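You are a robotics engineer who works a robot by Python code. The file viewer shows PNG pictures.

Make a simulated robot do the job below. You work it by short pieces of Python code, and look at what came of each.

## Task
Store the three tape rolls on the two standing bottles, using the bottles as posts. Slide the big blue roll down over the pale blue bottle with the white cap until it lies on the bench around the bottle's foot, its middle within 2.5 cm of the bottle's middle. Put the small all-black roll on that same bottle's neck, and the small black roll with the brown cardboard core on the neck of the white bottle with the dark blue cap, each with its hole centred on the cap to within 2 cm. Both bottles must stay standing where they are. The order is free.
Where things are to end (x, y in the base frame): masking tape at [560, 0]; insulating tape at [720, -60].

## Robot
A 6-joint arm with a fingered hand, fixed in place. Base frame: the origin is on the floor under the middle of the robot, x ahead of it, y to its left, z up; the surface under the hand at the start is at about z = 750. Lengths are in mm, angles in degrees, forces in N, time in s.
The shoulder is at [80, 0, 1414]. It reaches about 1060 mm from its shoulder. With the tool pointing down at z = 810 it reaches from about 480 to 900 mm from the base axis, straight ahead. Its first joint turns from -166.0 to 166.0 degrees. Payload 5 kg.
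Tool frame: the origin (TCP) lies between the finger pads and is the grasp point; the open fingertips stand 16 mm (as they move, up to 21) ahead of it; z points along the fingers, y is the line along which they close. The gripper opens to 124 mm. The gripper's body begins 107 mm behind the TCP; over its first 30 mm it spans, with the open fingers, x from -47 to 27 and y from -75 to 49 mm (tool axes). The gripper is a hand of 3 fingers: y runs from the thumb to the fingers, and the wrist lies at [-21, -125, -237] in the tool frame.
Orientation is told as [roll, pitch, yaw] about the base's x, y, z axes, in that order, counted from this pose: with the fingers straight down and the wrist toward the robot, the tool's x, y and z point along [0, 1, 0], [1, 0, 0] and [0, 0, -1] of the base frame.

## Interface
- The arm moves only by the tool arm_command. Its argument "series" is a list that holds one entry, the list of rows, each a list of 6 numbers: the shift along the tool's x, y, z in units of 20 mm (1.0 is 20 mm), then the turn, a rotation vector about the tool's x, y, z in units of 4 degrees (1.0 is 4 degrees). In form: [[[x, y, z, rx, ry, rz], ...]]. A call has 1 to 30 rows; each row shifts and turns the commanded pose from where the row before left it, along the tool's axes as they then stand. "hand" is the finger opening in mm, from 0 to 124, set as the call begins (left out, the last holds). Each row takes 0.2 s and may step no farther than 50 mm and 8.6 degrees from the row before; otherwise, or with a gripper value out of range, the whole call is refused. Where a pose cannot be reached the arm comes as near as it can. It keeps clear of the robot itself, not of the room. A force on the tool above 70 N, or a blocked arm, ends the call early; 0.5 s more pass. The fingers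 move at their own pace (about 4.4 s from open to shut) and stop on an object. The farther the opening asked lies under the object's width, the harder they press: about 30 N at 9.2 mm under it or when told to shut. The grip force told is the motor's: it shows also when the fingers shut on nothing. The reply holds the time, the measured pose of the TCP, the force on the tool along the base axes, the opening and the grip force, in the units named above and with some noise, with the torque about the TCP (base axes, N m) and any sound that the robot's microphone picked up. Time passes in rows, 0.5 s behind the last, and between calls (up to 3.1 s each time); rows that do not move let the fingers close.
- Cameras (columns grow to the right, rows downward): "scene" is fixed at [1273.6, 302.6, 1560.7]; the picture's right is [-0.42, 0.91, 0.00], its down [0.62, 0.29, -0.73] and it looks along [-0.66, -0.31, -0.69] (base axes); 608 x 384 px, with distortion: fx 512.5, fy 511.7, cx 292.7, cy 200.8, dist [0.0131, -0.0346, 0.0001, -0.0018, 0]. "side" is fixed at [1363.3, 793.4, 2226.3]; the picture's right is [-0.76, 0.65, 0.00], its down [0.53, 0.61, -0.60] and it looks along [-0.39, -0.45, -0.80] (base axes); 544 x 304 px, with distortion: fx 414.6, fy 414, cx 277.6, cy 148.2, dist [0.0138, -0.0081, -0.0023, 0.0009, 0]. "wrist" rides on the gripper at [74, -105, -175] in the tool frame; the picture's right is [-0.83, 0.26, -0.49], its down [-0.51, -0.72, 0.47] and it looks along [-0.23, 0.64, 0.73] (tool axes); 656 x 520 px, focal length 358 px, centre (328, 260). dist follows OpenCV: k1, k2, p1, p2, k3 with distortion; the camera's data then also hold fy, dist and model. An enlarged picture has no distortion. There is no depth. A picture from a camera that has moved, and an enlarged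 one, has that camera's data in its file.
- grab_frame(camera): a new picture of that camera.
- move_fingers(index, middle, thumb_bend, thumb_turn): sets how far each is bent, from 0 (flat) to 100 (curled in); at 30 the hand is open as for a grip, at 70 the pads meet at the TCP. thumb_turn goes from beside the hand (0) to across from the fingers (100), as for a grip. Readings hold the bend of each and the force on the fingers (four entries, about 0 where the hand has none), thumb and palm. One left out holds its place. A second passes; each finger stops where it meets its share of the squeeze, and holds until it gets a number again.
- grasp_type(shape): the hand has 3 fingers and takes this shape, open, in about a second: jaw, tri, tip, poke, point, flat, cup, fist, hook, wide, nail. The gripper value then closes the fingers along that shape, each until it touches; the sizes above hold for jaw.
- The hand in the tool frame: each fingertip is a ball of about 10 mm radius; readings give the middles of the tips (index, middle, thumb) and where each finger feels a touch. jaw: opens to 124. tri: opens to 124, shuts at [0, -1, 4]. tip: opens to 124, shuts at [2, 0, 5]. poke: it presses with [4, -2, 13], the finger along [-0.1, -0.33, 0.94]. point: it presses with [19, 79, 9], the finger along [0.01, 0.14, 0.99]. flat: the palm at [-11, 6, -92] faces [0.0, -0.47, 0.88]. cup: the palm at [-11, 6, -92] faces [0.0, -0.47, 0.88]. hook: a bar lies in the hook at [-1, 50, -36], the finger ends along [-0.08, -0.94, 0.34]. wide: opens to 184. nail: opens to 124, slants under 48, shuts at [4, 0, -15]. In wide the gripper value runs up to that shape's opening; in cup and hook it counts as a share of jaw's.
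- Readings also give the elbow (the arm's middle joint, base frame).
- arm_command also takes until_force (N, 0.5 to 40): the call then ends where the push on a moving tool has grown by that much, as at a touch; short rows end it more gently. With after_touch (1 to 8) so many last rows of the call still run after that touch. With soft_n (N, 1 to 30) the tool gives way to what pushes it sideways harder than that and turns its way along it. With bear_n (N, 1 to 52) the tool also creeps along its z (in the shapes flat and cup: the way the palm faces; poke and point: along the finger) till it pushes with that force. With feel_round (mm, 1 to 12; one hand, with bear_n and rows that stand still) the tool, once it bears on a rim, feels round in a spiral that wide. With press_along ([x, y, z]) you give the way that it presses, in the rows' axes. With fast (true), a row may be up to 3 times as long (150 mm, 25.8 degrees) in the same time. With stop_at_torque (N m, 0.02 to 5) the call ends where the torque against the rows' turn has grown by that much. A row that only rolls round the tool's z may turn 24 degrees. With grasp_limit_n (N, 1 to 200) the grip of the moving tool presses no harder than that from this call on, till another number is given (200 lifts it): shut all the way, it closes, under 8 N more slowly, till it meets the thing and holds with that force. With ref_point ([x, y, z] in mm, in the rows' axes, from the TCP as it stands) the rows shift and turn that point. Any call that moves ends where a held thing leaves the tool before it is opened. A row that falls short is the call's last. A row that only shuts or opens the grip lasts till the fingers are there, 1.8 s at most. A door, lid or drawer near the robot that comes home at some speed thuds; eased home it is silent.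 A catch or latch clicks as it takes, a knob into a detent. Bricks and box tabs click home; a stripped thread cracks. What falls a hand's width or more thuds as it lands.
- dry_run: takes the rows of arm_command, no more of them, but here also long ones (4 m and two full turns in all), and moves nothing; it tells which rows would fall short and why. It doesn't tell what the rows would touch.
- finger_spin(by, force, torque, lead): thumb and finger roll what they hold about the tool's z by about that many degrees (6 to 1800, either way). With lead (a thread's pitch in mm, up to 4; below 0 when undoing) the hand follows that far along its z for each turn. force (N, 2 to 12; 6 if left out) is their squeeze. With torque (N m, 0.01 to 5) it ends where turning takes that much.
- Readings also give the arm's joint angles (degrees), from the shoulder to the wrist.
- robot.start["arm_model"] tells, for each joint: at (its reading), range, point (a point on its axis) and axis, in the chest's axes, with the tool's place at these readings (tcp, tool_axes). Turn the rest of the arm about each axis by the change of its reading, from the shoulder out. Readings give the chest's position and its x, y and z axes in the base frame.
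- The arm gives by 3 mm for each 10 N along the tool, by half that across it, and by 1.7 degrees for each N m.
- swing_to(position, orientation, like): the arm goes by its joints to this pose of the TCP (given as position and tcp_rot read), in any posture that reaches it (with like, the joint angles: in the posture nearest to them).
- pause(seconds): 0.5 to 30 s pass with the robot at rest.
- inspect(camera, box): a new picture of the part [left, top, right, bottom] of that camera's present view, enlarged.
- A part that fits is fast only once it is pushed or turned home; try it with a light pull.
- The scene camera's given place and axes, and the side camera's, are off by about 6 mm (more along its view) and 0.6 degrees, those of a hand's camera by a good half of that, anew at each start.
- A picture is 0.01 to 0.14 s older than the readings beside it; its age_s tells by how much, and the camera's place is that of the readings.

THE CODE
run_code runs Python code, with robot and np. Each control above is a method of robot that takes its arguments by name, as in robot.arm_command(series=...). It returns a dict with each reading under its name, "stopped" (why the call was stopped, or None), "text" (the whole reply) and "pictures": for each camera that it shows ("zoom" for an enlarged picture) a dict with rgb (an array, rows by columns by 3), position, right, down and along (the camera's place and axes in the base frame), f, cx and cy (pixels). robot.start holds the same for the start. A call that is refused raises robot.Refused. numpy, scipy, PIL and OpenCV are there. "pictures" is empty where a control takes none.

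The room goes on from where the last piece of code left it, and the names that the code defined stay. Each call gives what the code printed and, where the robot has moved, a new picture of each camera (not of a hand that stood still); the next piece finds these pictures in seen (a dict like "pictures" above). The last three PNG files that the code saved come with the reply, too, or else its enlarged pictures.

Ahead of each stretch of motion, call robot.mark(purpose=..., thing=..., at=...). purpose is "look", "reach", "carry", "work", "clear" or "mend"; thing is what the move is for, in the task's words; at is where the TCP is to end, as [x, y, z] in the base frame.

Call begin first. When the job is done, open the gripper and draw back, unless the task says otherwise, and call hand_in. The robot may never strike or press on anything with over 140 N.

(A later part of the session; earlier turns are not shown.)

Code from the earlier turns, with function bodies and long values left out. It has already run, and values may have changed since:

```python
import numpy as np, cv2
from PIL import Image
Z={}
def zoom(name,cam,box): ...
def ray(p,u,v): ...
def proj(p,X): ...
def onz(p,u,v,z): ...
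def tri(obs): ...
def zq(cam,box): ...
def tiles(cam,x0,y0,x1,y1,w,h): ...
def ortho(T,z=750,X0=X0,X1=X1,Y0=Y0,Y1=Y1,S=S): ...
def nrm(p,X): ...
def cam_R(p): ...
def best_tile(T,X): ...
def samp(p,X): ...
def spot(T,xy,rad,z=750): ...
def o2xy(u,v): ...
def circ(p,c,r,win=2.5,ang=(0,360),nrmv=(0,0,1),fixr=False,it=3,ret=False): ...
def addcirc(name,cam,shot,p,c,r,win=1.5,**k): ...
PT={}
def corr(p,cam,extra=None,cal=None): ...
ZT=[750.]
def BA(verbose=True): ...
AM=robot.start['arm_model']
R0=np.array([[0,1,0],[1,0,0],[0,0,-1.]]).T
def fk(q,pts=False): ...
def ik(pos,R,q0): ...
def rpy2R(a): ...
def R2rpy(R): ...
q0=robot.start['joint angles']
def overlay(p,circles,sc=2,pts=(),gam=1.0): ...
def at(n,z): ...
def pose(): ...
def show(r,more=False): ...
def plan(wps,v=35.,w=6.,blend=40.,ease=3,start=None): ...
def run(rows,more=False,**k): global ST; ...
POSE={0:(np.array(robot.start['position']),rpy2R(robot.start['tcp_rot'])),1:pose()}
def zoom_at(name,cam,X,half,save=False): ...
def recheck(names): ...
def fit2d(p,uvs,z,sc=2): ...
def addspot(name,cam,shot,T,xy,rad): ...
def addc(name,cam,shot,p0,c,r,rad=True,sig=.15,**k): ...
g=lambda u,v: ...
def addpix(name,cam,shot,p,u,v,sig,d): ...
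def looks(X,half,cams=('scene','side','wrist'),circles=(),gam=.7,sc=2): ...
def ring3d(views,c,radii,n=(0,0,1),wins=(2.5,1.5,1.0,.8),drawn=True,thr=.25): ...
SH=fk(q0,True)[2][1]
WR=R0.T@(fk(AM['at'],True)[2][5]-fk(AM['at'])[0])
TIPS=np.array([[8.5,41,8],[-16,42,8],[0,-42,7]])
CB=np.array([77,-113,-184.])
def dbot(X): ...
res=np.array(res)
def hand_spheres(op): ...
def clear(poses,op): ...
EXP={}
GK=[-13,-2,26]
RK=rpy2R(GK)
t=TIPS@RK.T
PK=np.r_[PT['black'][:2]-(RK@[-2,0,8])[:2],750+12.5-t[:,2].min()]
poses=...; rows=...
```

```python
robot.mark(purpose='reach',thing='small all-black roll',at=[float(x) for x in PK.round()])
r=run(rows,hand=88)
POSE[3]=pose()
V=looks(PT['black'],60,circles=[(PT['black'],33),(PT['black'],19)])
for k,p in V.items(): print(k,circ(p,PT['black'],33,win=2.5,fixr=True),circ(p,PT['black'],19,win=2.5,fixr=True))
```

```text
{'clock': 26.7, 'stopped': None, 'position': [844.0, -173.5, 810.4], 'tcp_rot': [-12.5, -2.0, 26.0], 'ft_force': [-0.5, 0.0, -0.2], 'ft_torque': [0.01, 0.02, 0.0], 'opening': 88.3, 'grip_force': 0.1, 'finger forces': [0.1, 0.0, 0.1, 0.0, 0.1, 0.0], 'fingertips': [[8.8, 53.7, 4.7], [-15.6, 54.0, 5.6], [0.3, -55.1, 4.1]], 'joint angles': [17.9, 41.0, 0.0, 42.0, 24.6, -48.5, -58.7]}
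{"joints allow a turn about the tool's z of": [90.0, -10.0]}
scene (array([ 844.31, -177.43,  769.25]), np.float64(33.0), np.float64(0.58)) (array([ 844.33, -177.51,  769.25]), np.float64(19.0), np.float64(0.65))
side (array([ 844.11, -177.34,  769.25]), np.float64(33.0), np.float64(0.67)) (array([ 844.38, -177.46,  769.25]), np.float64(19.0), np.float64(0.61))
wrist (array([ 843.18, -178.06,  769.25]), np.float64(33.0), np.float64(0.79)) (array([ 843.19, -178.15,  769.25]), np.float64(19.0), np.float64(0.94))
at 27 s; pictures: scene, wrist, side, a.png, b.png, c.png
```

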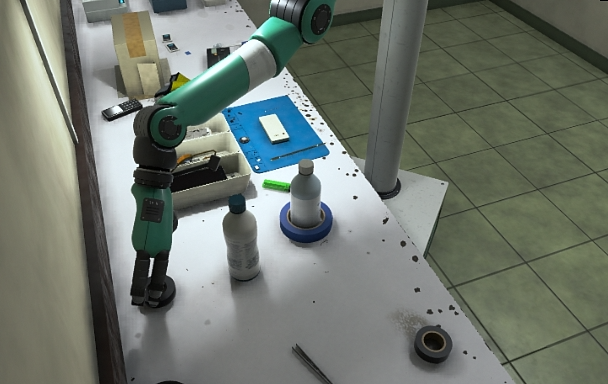

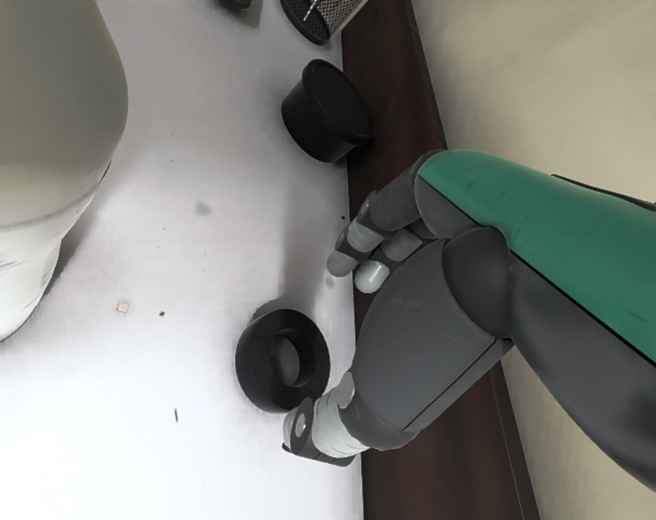

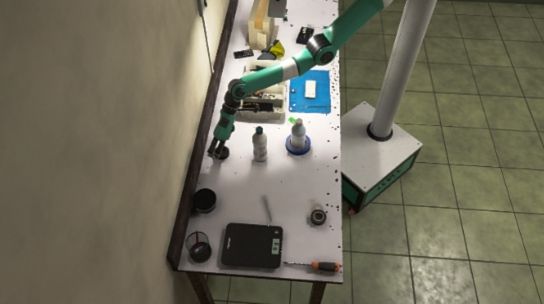

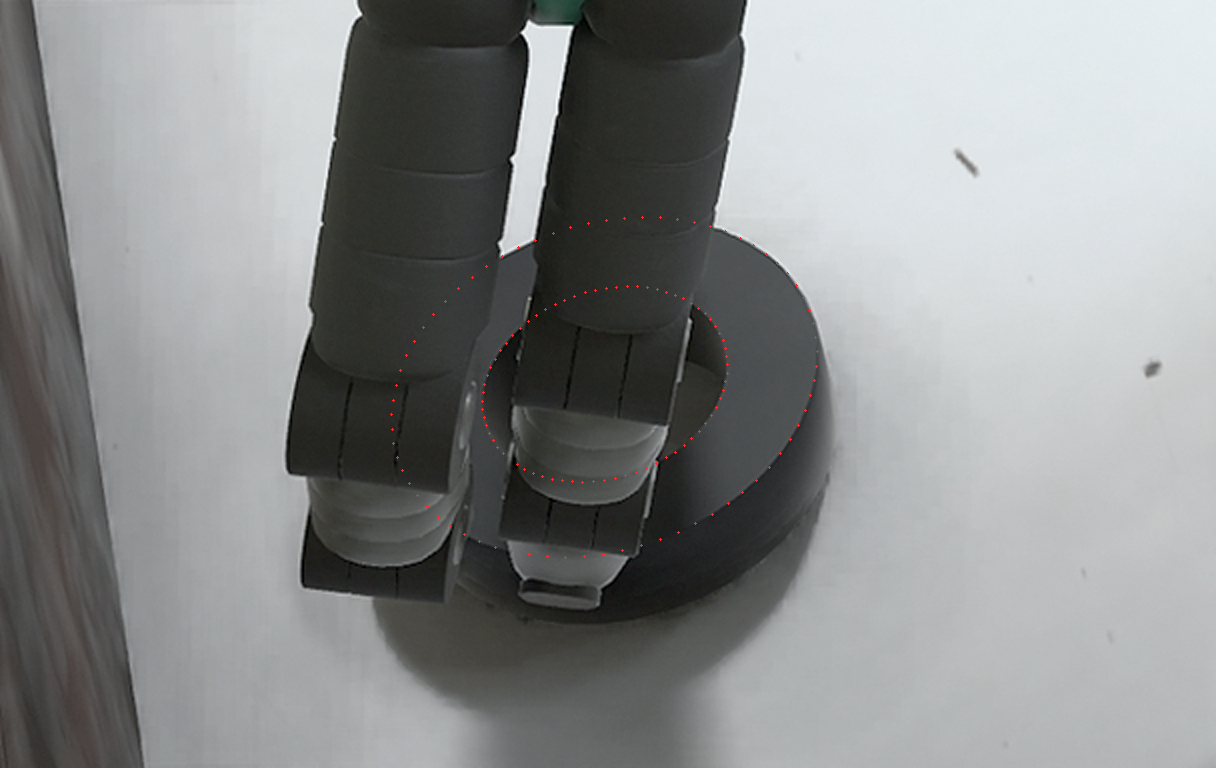

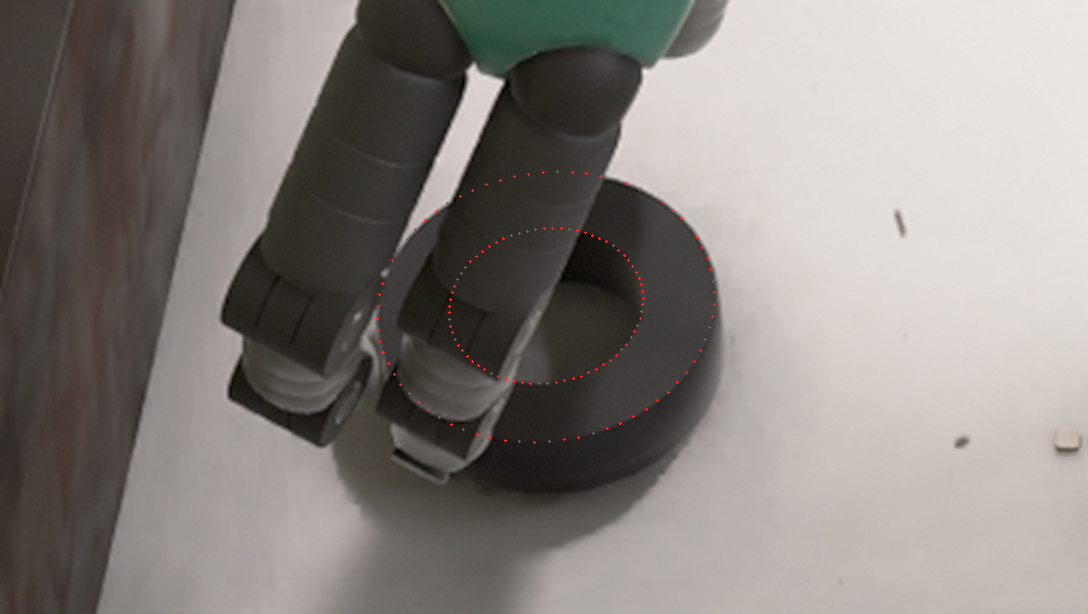

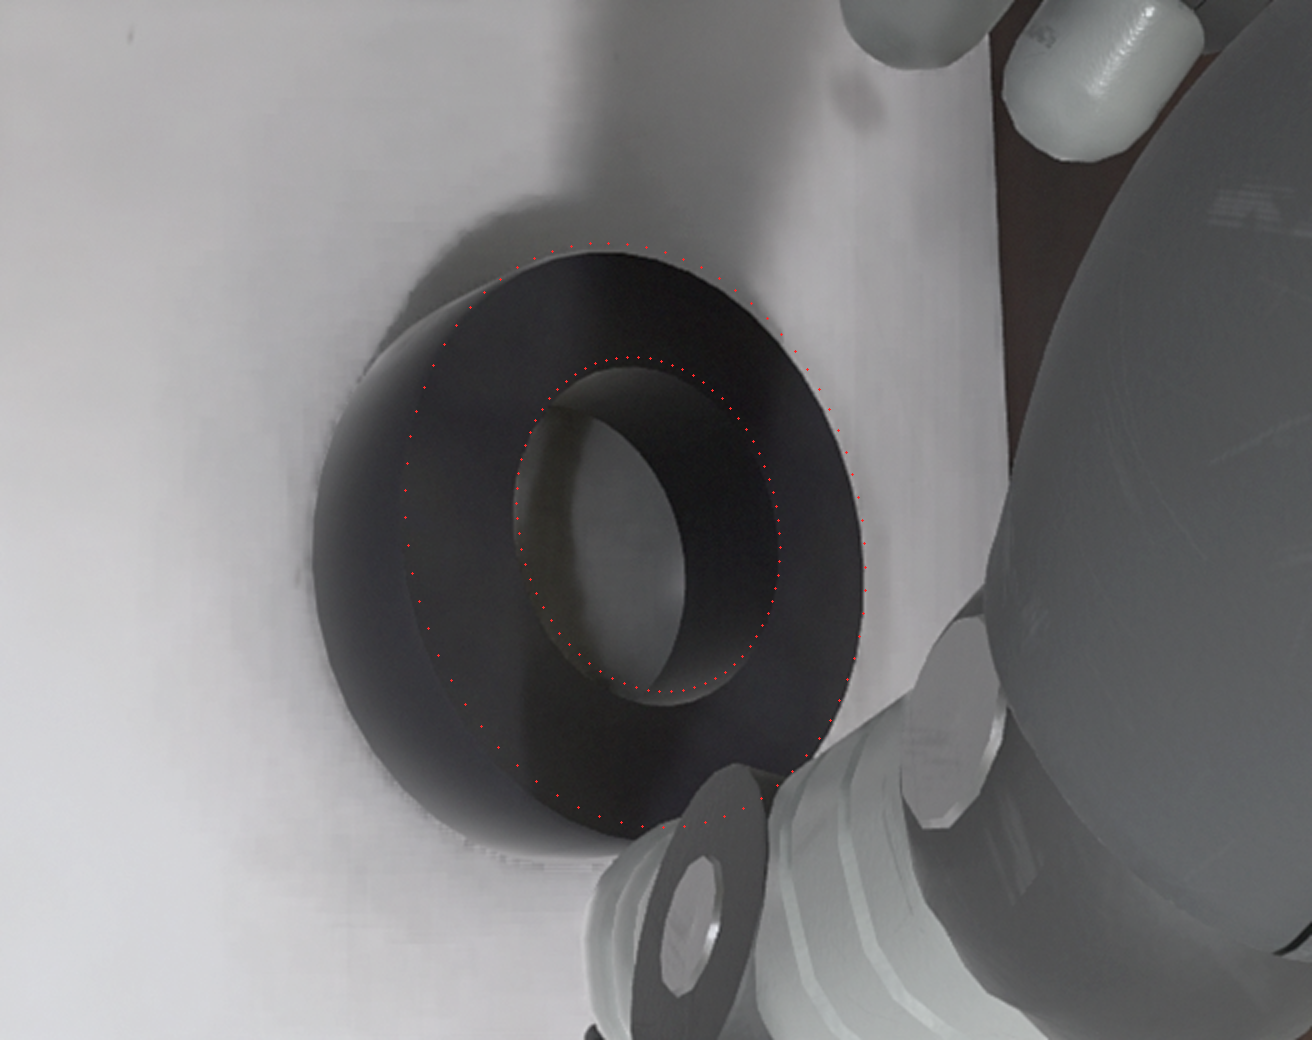

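```python
addc('black','wrist',3,Z['wrist_last'],[843.19,-178.1,769.25],19,rad=False,win=1)
Tw=tiles('wrist',100,130,380,350,160,127)
for n,rad in (('s_j',4),('s_k',11)): addspot(n,'wrist',3,Tw,PT[n][:2]-[1,.5],rad)
BA()
TIPS=np.array([[8.6,40,5.5],[-15.6,40,6],[0,-41,5]]);t=TIPS@RK.T
PK=np.r_[PT['black'][:2]-(RK@[-2,0,5.5])[:2],ZT[0]+12.5-t[:,2].min()];print(PK)
rows,poses=plan([(PK,GK)],v=5,ease=1)
d=robot.dry_run(series=[rows])['text'];print(d)
if d.startswith('every'):
    r=run(rows,until_force=4)
    p=corr(zoom_at('t','wrist',PT['black'],60),'wrist');c=circ(p,PT['black'],33,win=2.5,fixr=True);print(c)
    if r['stopped'] is None and np.linalg.norm(c[0]-PT['black'])<2 and c[2]>.4:
        r=run([[0]*6],hand=50,grasp_limit_n=12)
V=looks(PT['black'],60,circles=[(PT['black'],33),(PT['black'],19)])
```

```text
black wrist [ 843.18 -178.15  769.25] 19.08 0.96
s_j wrist [ 795.2 -109.6  749.8]
s_k wrist [861.2 -58.4 749.8]
cost 9.4 n 76 table 750.0 +- 1.2
scene [ 3.24  4.44  7.41 -0.17 -0.14  0.48]
side [-3.64 -0.16  2.22  0.23  0.11 -0.38]
wrist [-0.43  1.56  2.09  0.08  0.22  0.06]
black [ 843.9 -178.9  768. ] [2.1 1.3 1.2] r 32.94
blue [698.6 139.  775.1] [2.1 1.4 1.2] r 41.14
blue2 [640.4 165.1 775.2] [2.2 1.5 1.2] r 40.93
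brown [742.5 323.2 769.2] [2.  1.6 1.3] r 20.49
pcap [561.1   2.8 921.5] [2.4 1.5 1.3] r 14.43
wcap [724.6 -57.4 941.6] [2.2 1.2 1.3] r 14.1
big []
[ 842.31 -176.16  768.84]
every row is in reach
fingertips at the last pose, as now bent (base frame): [[889.0, -146.0, 764.0], [899.0, -166.0, 769.0], [795.0, -201.0, 763.0]]
{'clock': 28.9, 'stopped': None, 'position': [844.2, -175.2, 770.2], 'tcp_rot': [-13.2, -2.2, 26.1], 'ft_force': [-0.7, -0.1, -0.3], 'ft_torque': [0.02, 0.04, -0.04], 'opening': 88.3, 'grip_force': 0.1, 'finger forces': [0.0, 0.0, 0.1, 0.1, 0.1, 0.0], 'fingertips': [[8.8, 53.7, 4.7], [-15.6, 54.0, 5.6], [0.3, -55.1, 4.1]], 'joint angles': [17.9, 44.7, 0.0, 28.5, 29.0, -39.3, -65.3]}
{"joints allow a turn about the tool's z of": [80.0, 0.0]}
(array([ 844.69, -179.21,  768.04]), np.float64(33.0), np.float64(0.72))
{'clock': 30.4, 'stopped': None, 'position': [843.8, -174.9, 769.7], 'tcp_rot': [-13.2, -2.0, 26.1], 'ft_force': [-0.8, 0.0, -1.3], 'ft_torque': [0.0, 0.01, 0.0], 'opening': 57.7, 'grip_force': 12.2, 'finger forces': [6.5, 3.6, 0.1, 0.1, 11.1, 0.0], 'fingertips': [[8.4, 36.5, 5.0], [-15.1, 37.8, 3.9], [0.4, -40.5, 3.1]], 'joint angles': [17.9, 44.6, 0.0, 28.5, 29.0, -39.3, -65.3]}
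{'mean force': [0.08, -0.06, 0.15], 'touch': [[4.9, 31.6, 4.8], [-13.7, 31.3, 6.6], [0.4, -32.9, 4.2]], "joints allow a turn about the tool's z of": [80.0, 0.0]}
at 30 s; pictures: scene, wrist, side, a.png, b.png, c.png
```

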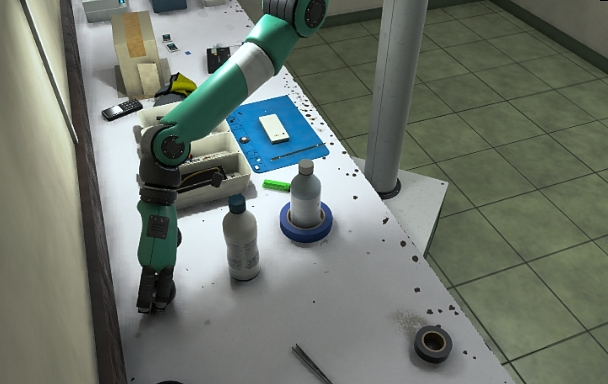

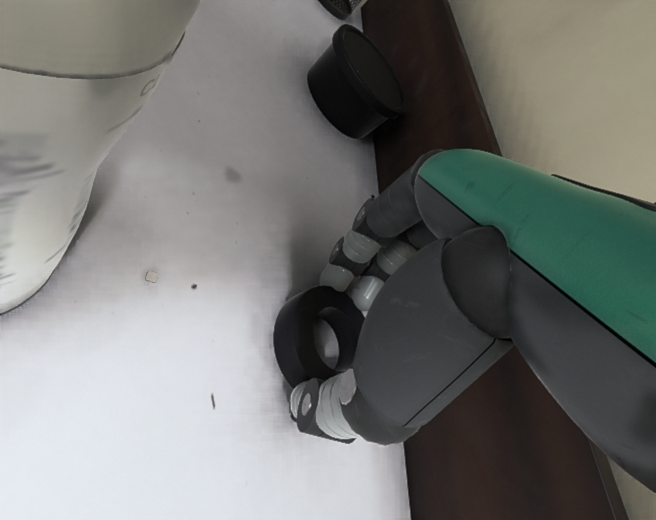

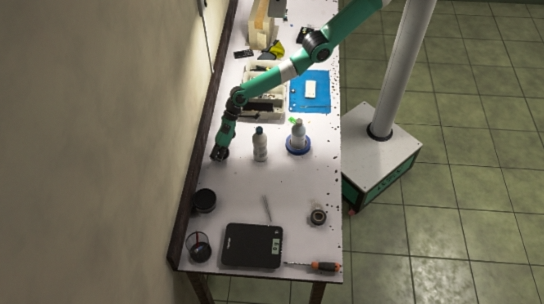

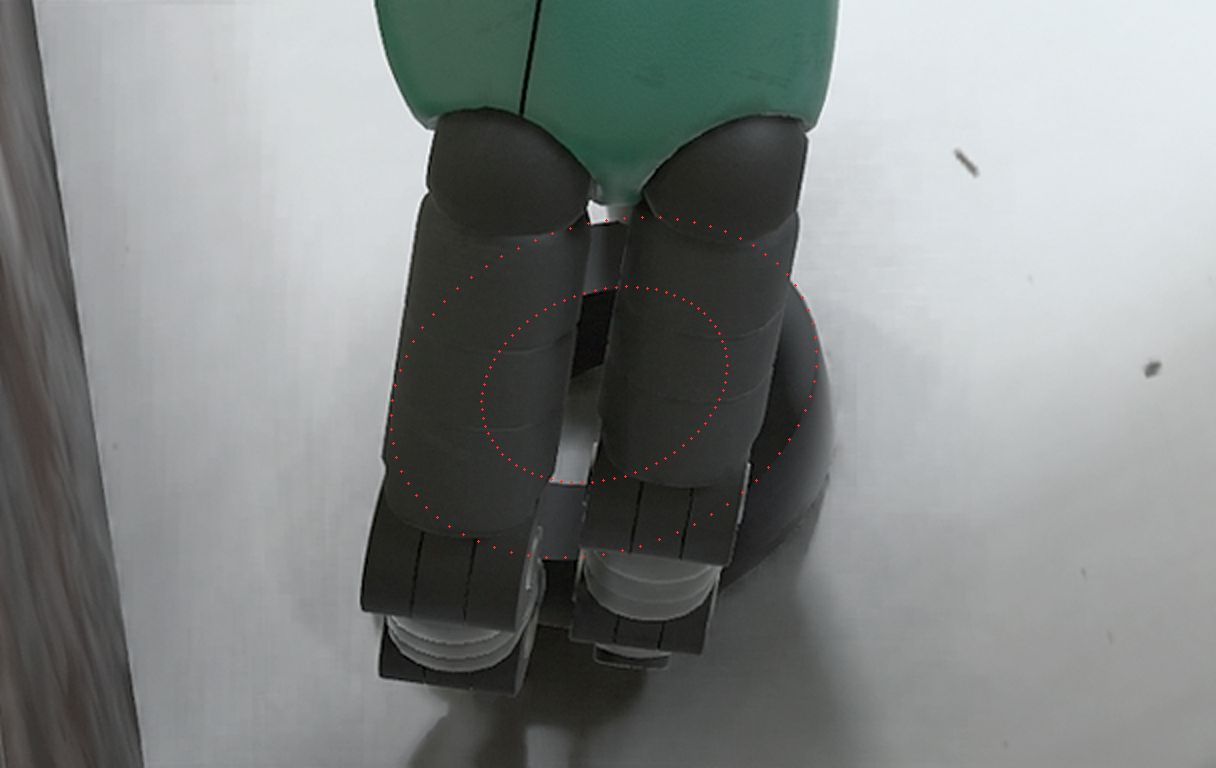

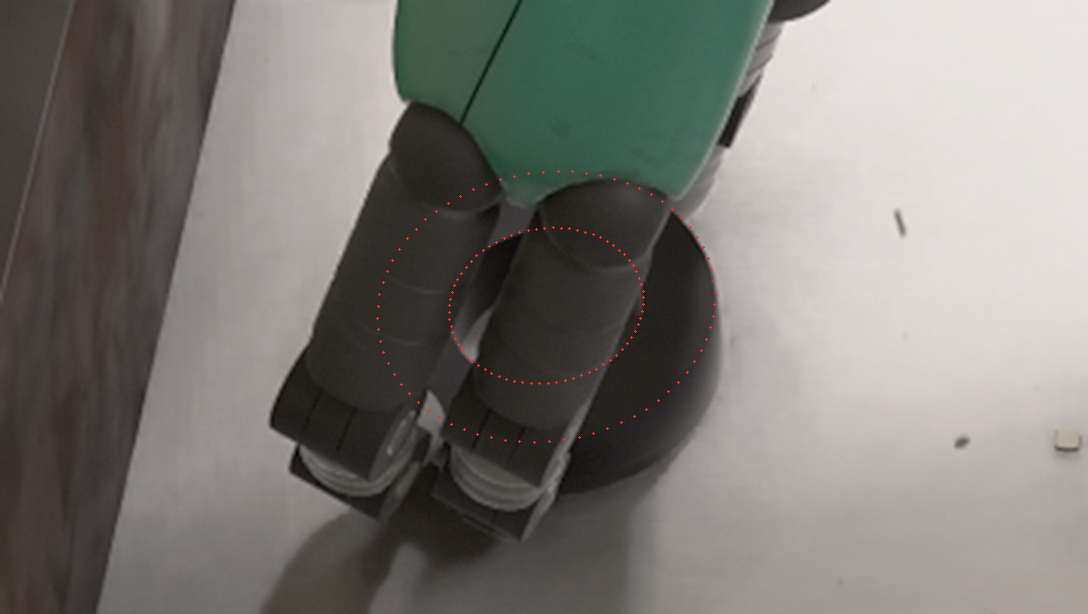

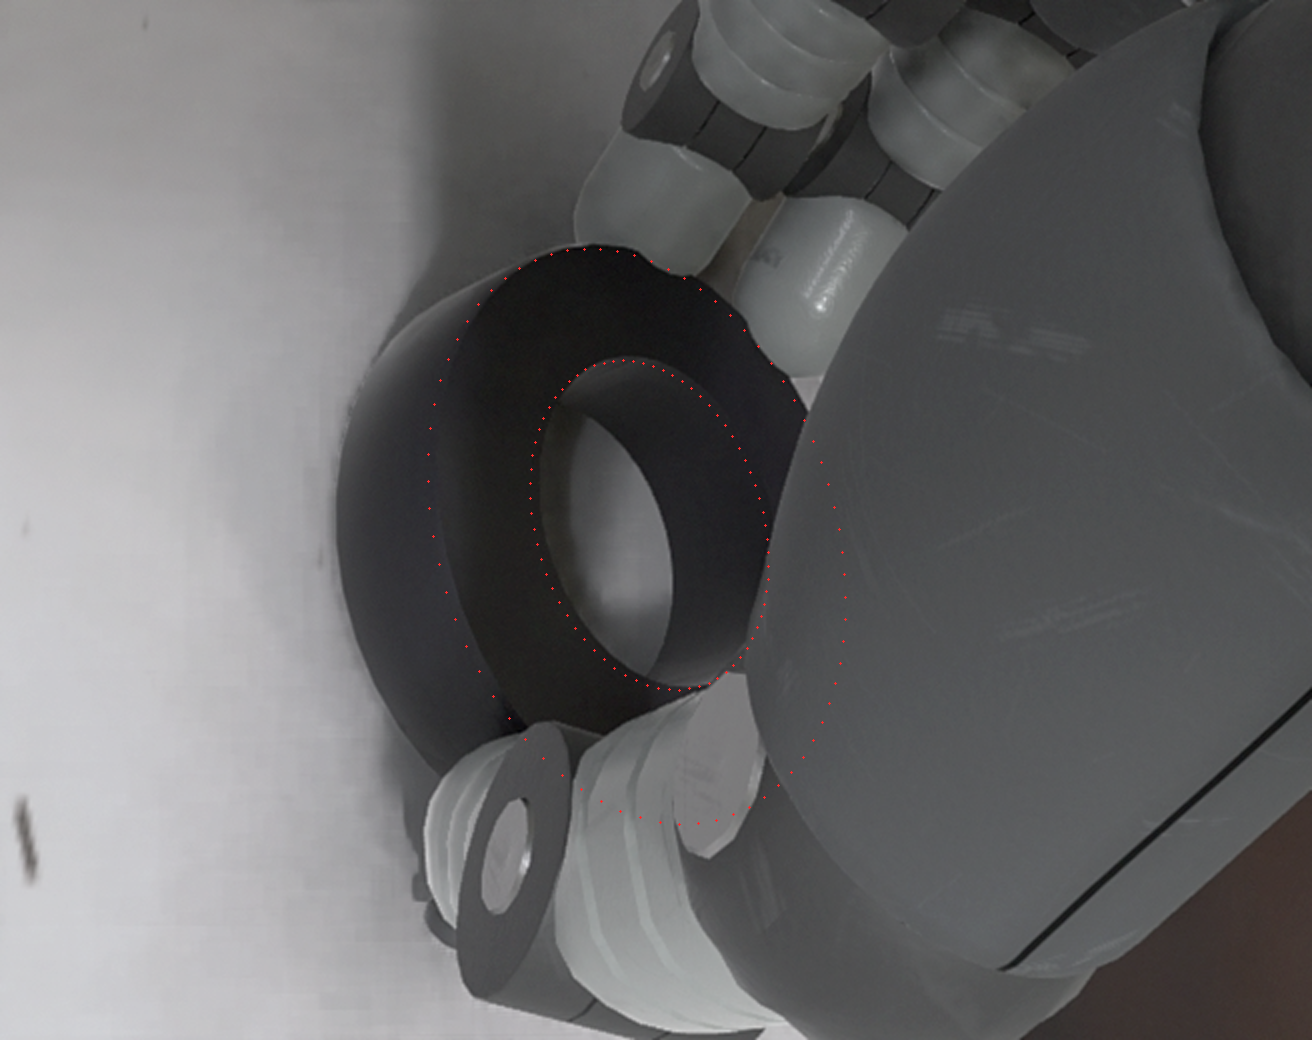

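```python
BOX=[260,270,400,400]
ref=zq('wrist',BOX);P,R=pose()
BLACK=[(33.0,None),(19.0,None)]
c,n=ring3d([corr(ref,'wrist')],[844.6,-179.6,768],BLACK,drawn=False,thr=.08,wins=(1.5,1,.8));HOLD=(R.T@(c-P),R.T@n);print(HOLD)
robot.mark(purpose='carry',thing='small all-black roll',at=[561,7,910])
rows,poses=plan([(P+[0,0,30],None)],v=10,ease=2)
r=run(rows)
P,R=pose();now=zq('wrist',BOX)
c,n=ring3d([corr(now,'wrist')],P+R@HOLD[0],BLACK,n=R@HOLD[1],thr=.08,wins=(1.5,1,.8));print(R.T@(c-P),R.T@n)
Image.fromarray((255*(np.hstack([ref['rgb'],now['rgb']])/255.)**.5).astype(np.uint8)).save('b.png')
```

```text
ring [ 843.37 -178.69  769.97] tilt [ 0.6 -0. ] inl 261 357
(array([-3.21, -2.04,  0.4 ]), array([-0.23,  0.04, -0.97]))
{'clock': 31.8, 'stopped': None, 'position': [843.0, -174.8, 797.3], 'tcp_rot': [-13.3, -2.0, 26.1], 'ft_force': [0.8, 0.5, 0.3], 'ft_torque': [0.0, -0.03, -0.01], 'opening': 57.5, 'grip_force': 11.9, 'finger forces': [6.5, 3.7, 0.0, 0.0, 11.3, 0.1], 'fingertips': [[9.3, 37.1, 4.9], [-15.1, 37.8, 3.9], [0.4, -40.5, 3.1]], 'joint angles': [18.0, 41.5, 0.0, 39.1, 25.3, -46.0, -60.3]}
{'touch': [[4.7, 31.2, 4.8], [-14.7, 30.3, 6.8], [-0.2, -32.8, 4.0]], "joints allow a turn about the tool's z of": [90.0, -10.0]}
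ring [ 843.59 -179.42  796.83] tilt [0.6 0.2] inl 271 359
[-4.2  -1.52  1.42] [-0.23  0.05 -0.97]
at 32 s; pictures: scene, wrist, side, a.png, b.png
```

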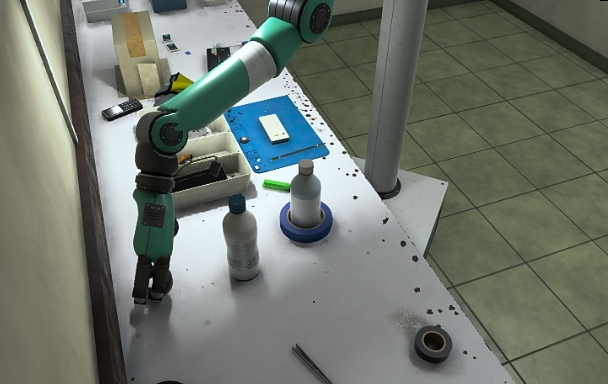

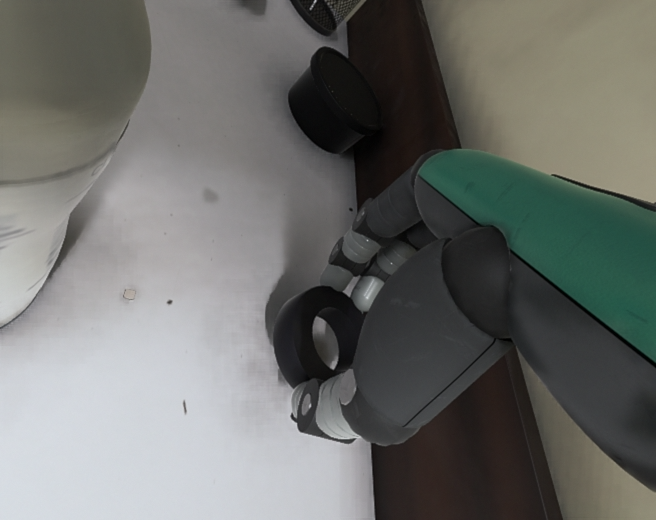

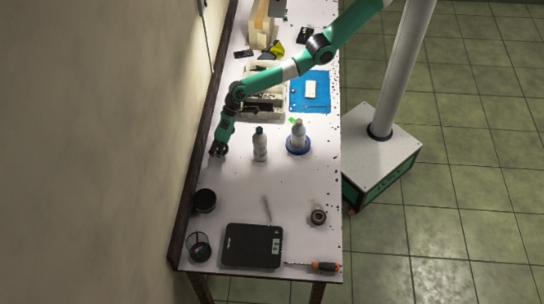

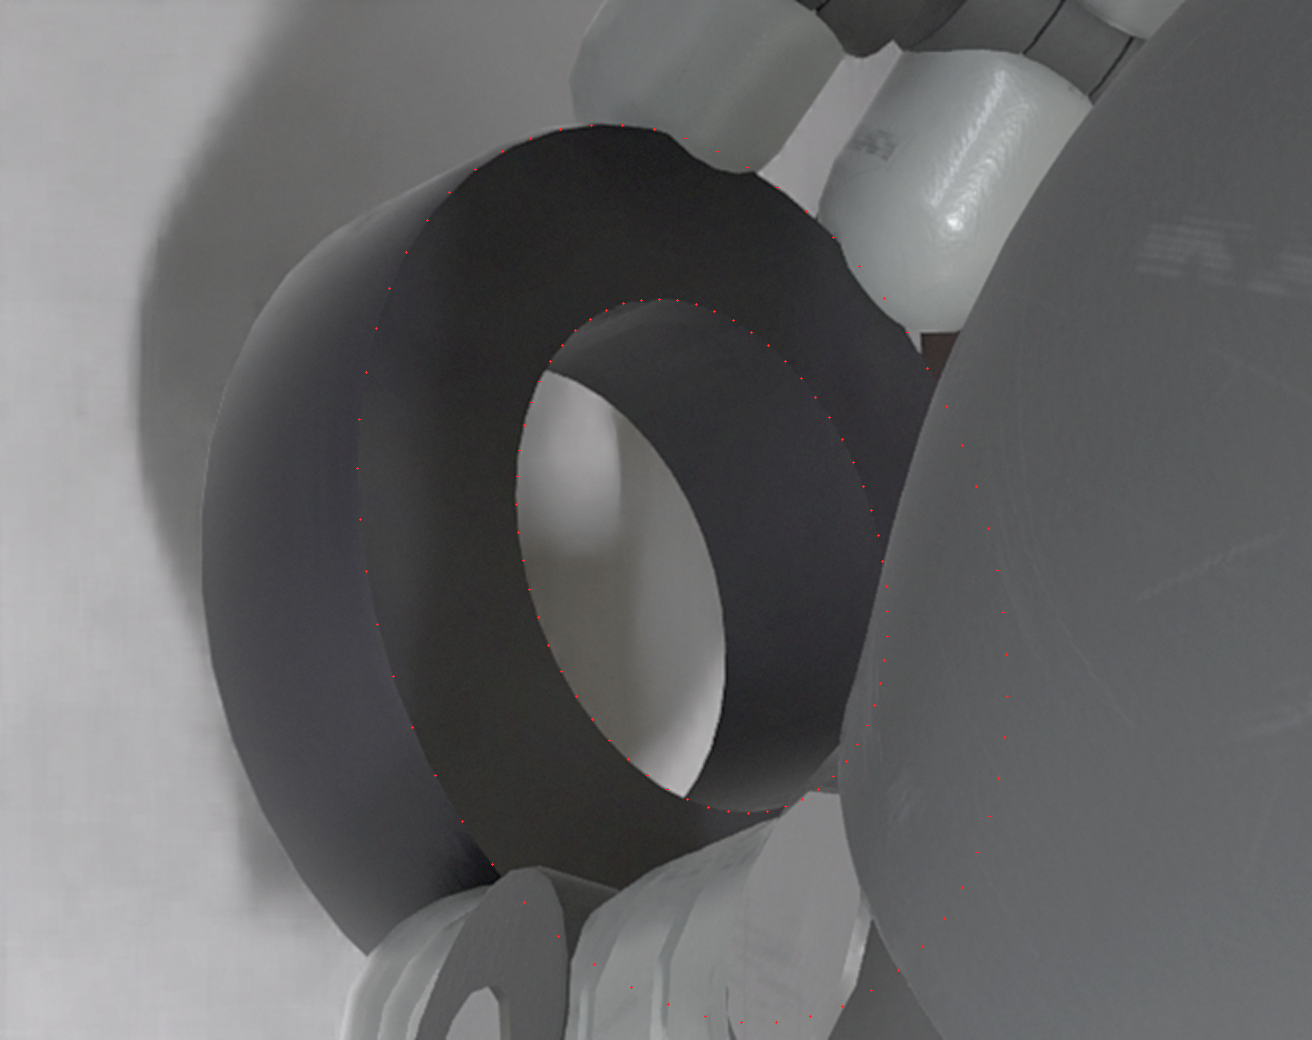

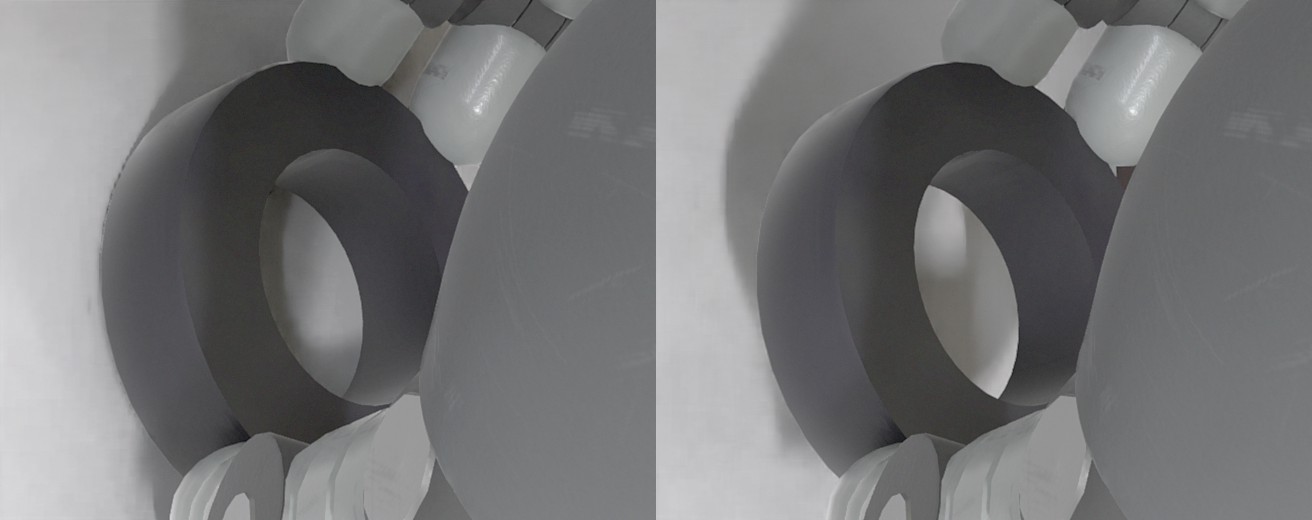

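```python
HOLD=(np.array([-3.9,-1.7,1.2]),R.T@n)
OK_=[-13,-2.3,-12];RO=rpy2R(OK_);tg=np.r_[PT['pcap'][:2]-(RO@HOLD[0])[:2],953]
rows,poses=plan([([843,-175,930],None),([790,-140,995],[-13,-2,20]),([640,-45,995],[-13,-2.2,-2]),(tg+[0,0,14],OK_),(tg,None,12)],v=30,ease=3)
print(len(rows),clear(poses,60)[1]);print([round(dbot(p+[0,0,-10])-35) for p,_ in poses])
d=robot.dry_run(series=[rows])['text'];print(d)
if d.startswith('every') and min(dbot(p+[0,0,-10])-35 for p,_ in poses)>3:
    r=run(rows)
    P,R=pose();POSE[4]=(P,R);V=looks(P+[0,0,-20],55)
    c,n=ring3d([V['wrist']],P+R@HOLD[0],BLACK,n=R@HOLD[1],thr=.08,wins=(1.5,1,.8),drawn=False)
    c2,n2=ring3d([V['scene'],V['side']],P+R@HOLD[0],BLACK,n=R@HOLD[1],thr=.08,wins=(2,1.5,1,.8),drawn=False)
    for k,f in zip(V,'abc'):
        cc=c if k=='wrist' else c2
        Image.fromarray(overlay(V[k],[(cc,33),(cc,19),(PT['pcap'],14.45),(PT['pcap']-[0,0,17],15)],gam=.6)).save(f+'.png')
```

```text
21 [ 41.  42.  48.  62.  84. 103. 103. 101.  94.  79.  66.  56.  40.  35.  35.  42.  57.  75.  91.  98.  98.  97.]
[119, 117, 111, 104, 101, 100, 98, 93, 78, 60, 42, 23, 13, 14, 26, 44, 66, 90, 109, 119, 120, 120]
every row is in reach
fingertips at the last pose, as now bent (base frame): [[602.0, 4.0, 949.0], [597.0, -19.0, 955.0], [524.0, 12.0, 949.0]]
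{'clock': 36.3, 'stopped': None, 'position': [564.0, 3.8, 952.6], 'tcp_rot': [-12.9, -2.4, -12.1], 'ft_force': [-0.5, 0.1, -0.4], 'ft_torque': [0.01, 0.02, 0.0], 'opening': 57.5, 'grip_force': 12.3, 'finger forces': [6.5, 3.6, 0.0, 0.0, 11.2, 0.1], 'fingertips': [[9.3, 37.1, 4.9], [-15.1, 37.8, 3.9], [0.4, -40.5, 3.1]], 'joint angles': [-10.2, 0.6, 0.0, 125.3, -23.9, -91.2, 10.1]}
{'touch': [[4.9, 30.7, 5.3], [-12.8, 30.6, 5.9], [0.7, -32.4, 4.0]], "joints allow a turn about the tool's z of": [60.0, -80.0]}
ring [561.52   1.79 953.03] tilt [ 1.1 -0.6] inl 233 352
ring [563.17   1.17 952.04] tilt [-0.4  0.8] inl 414 692
at 36 s; pictures: scene, wrist, side, a.png, b.png, c.png
```

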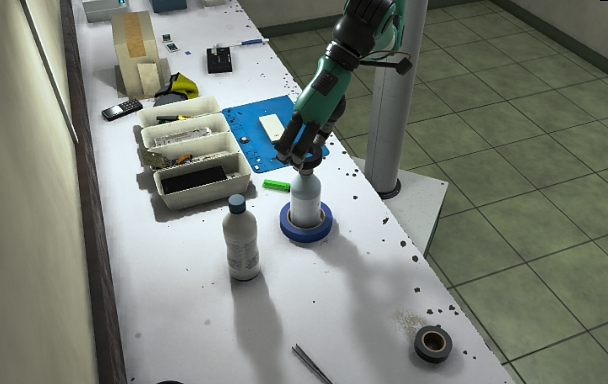

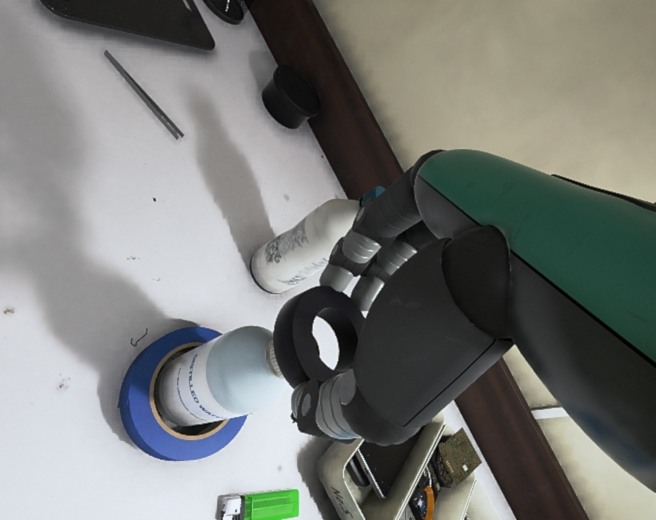

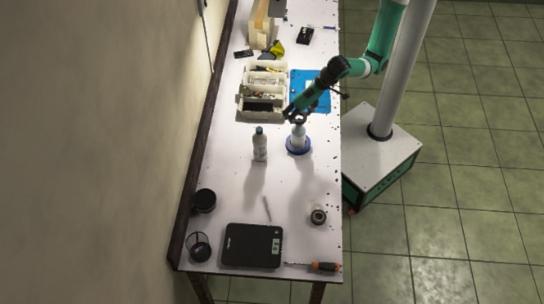

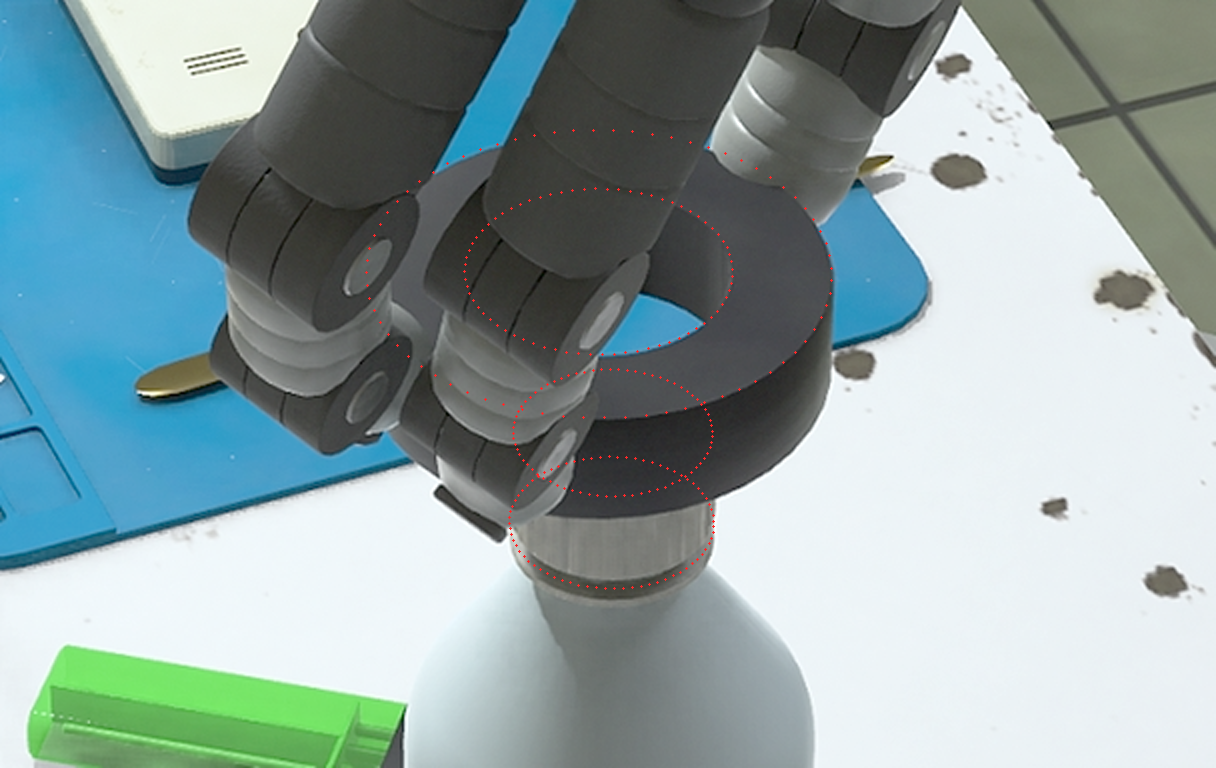

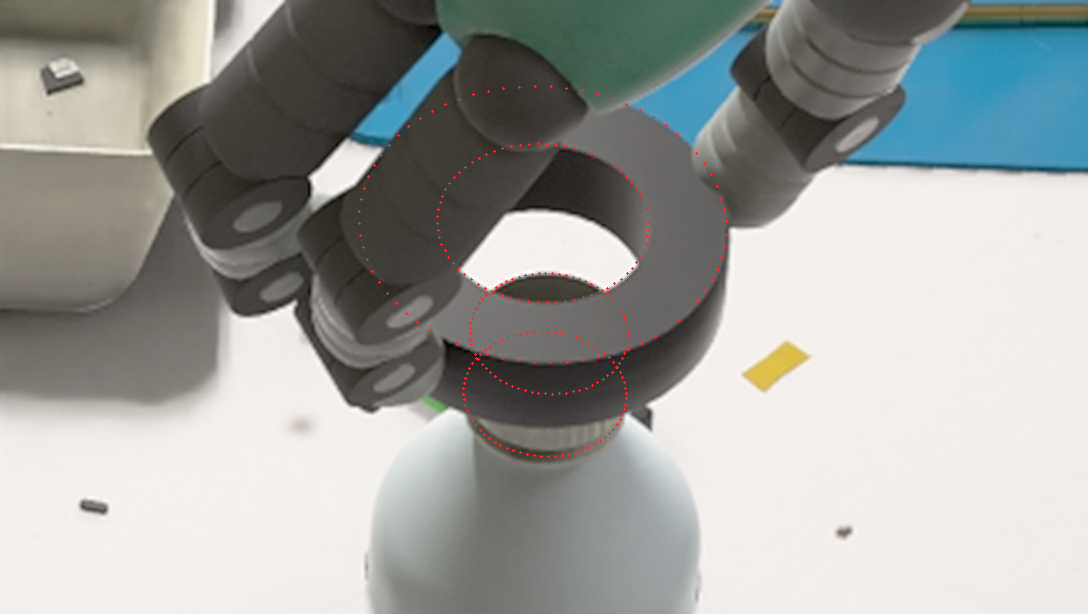

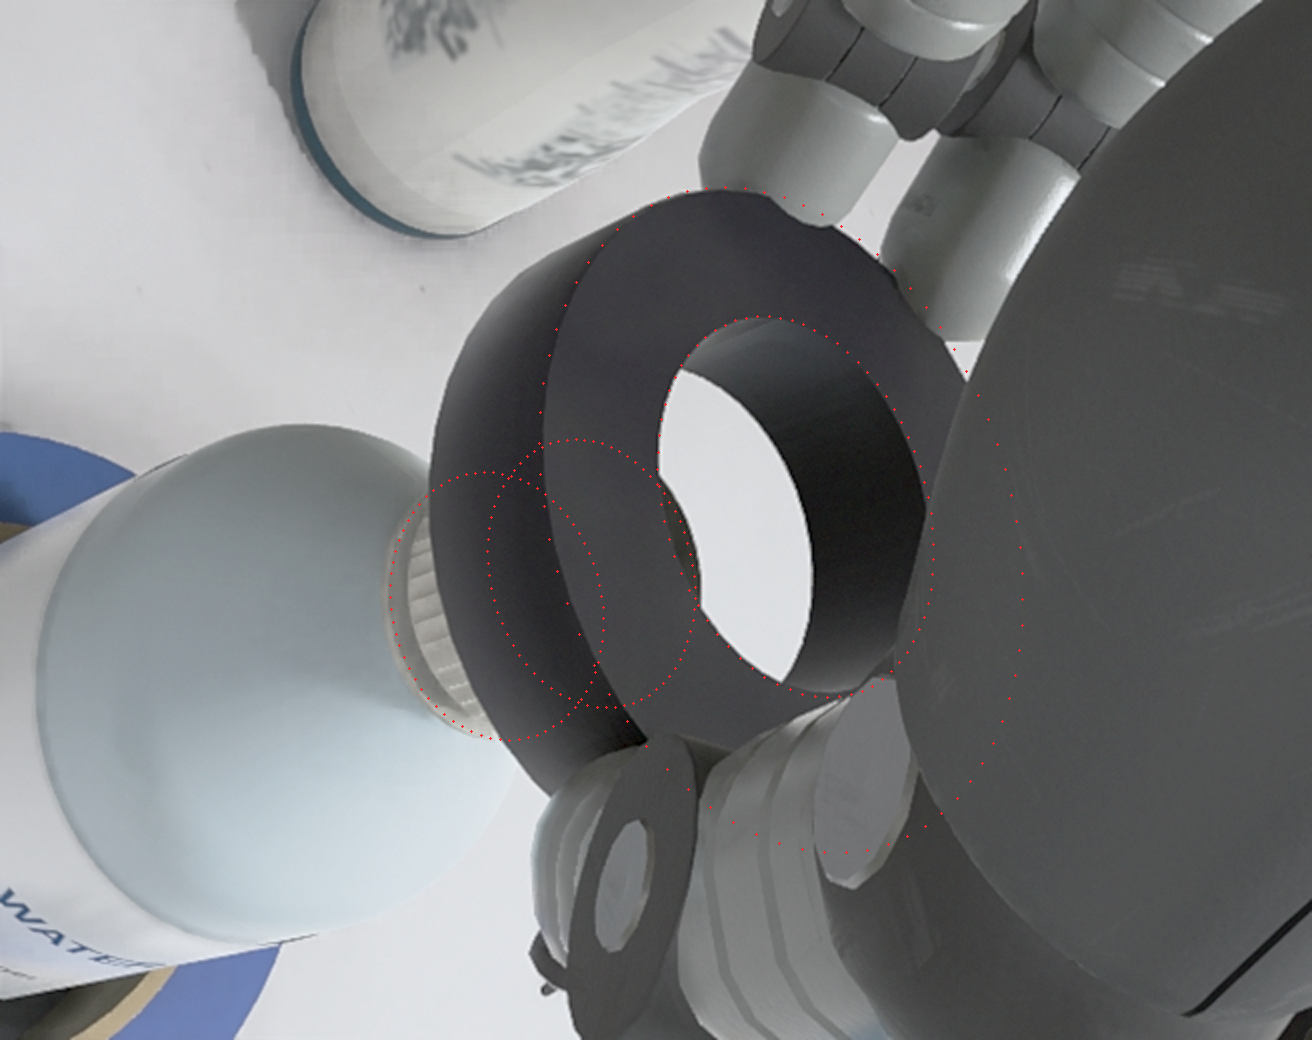

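```python
c,n=ring3d(list(V.values()),c2,BLACK,n=n2,thr=.08,wins=(1.5,1.2,1),drawn=False)
HOLD=(R.T@(c-P),R.T@n);dxy=(PT['pcap']-c)[:2];print(dxy)
xy=P[:2]+dxy
rows,poses=plan([([*xy,P[2]-8],None,4),([*xy,915],None,4),([*xy,904],None,2)],ease=1)
r=run(rows,until_force=2)
P,R=pose();V=looks(P+[0,0,-5],55)
c,n=ring3d(list(V.values()),P+R@HOLD[0],BLACK,n=R@HOLD[1],thr=.08,wins=(2,1.5,1,.8),drawn=False)
for k,f in zip(V,'abc'): Image.fromarray(overlay(V[k],[(c,33),(c,19),(PT['pcap'],14.45)],gam=.6)).save(f+'.png')
```

```text
ring [562.72   0.76 951.26] tilt [ 0.3 -0.4] inl 496 1068
[-1.58  2.02]
{'clock': 40.3, 'stopped': "stopped in row 17: the force on the tool changed by as much as was asked; the commanded pose now lies on the row's line, as far along as the tool got", 'position': [562.3, 6.1, 905.2], 'tcp_rot': [-12.9, -2.4, -12.0], 'ft_force': [1.8, 0.0, 0.7], 'ft_torque': [-0.05, -0.02, -0.01], 'opening': 56.0, 'grip_force': 12.2, 'finger forces': [7.2, 4.7, 0.0, 0.0, 10.9, 0.0], 'fingertips': [[8.6, 37.4, 5.2], [-15.3, 36.3, 5.0], [0.7, -41.8, 4.1]], 'joint angles': [-10.5, -2.7, 0.0, 121.0, -24.2, -84.4, 13.4]}
{'touch': [[5.1, 29.8, 5.9], [-14.3, 30.3, 6.5], [0.2, -33.6, 4.5]], "joints allow a turn about the tool's z of": [70.0, -90.0], 'stopped in row 17': "the force on the tool changed by as much as was asked; the commanded pose now lies on the row's line, as far along as the tool got"}
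ring [559.83   3.01 904.73] tilt [-0.4 -1.8] inl 492 1029
at 40 s; pictures: scene, wrist, side, a.png, b.png, c.png
```

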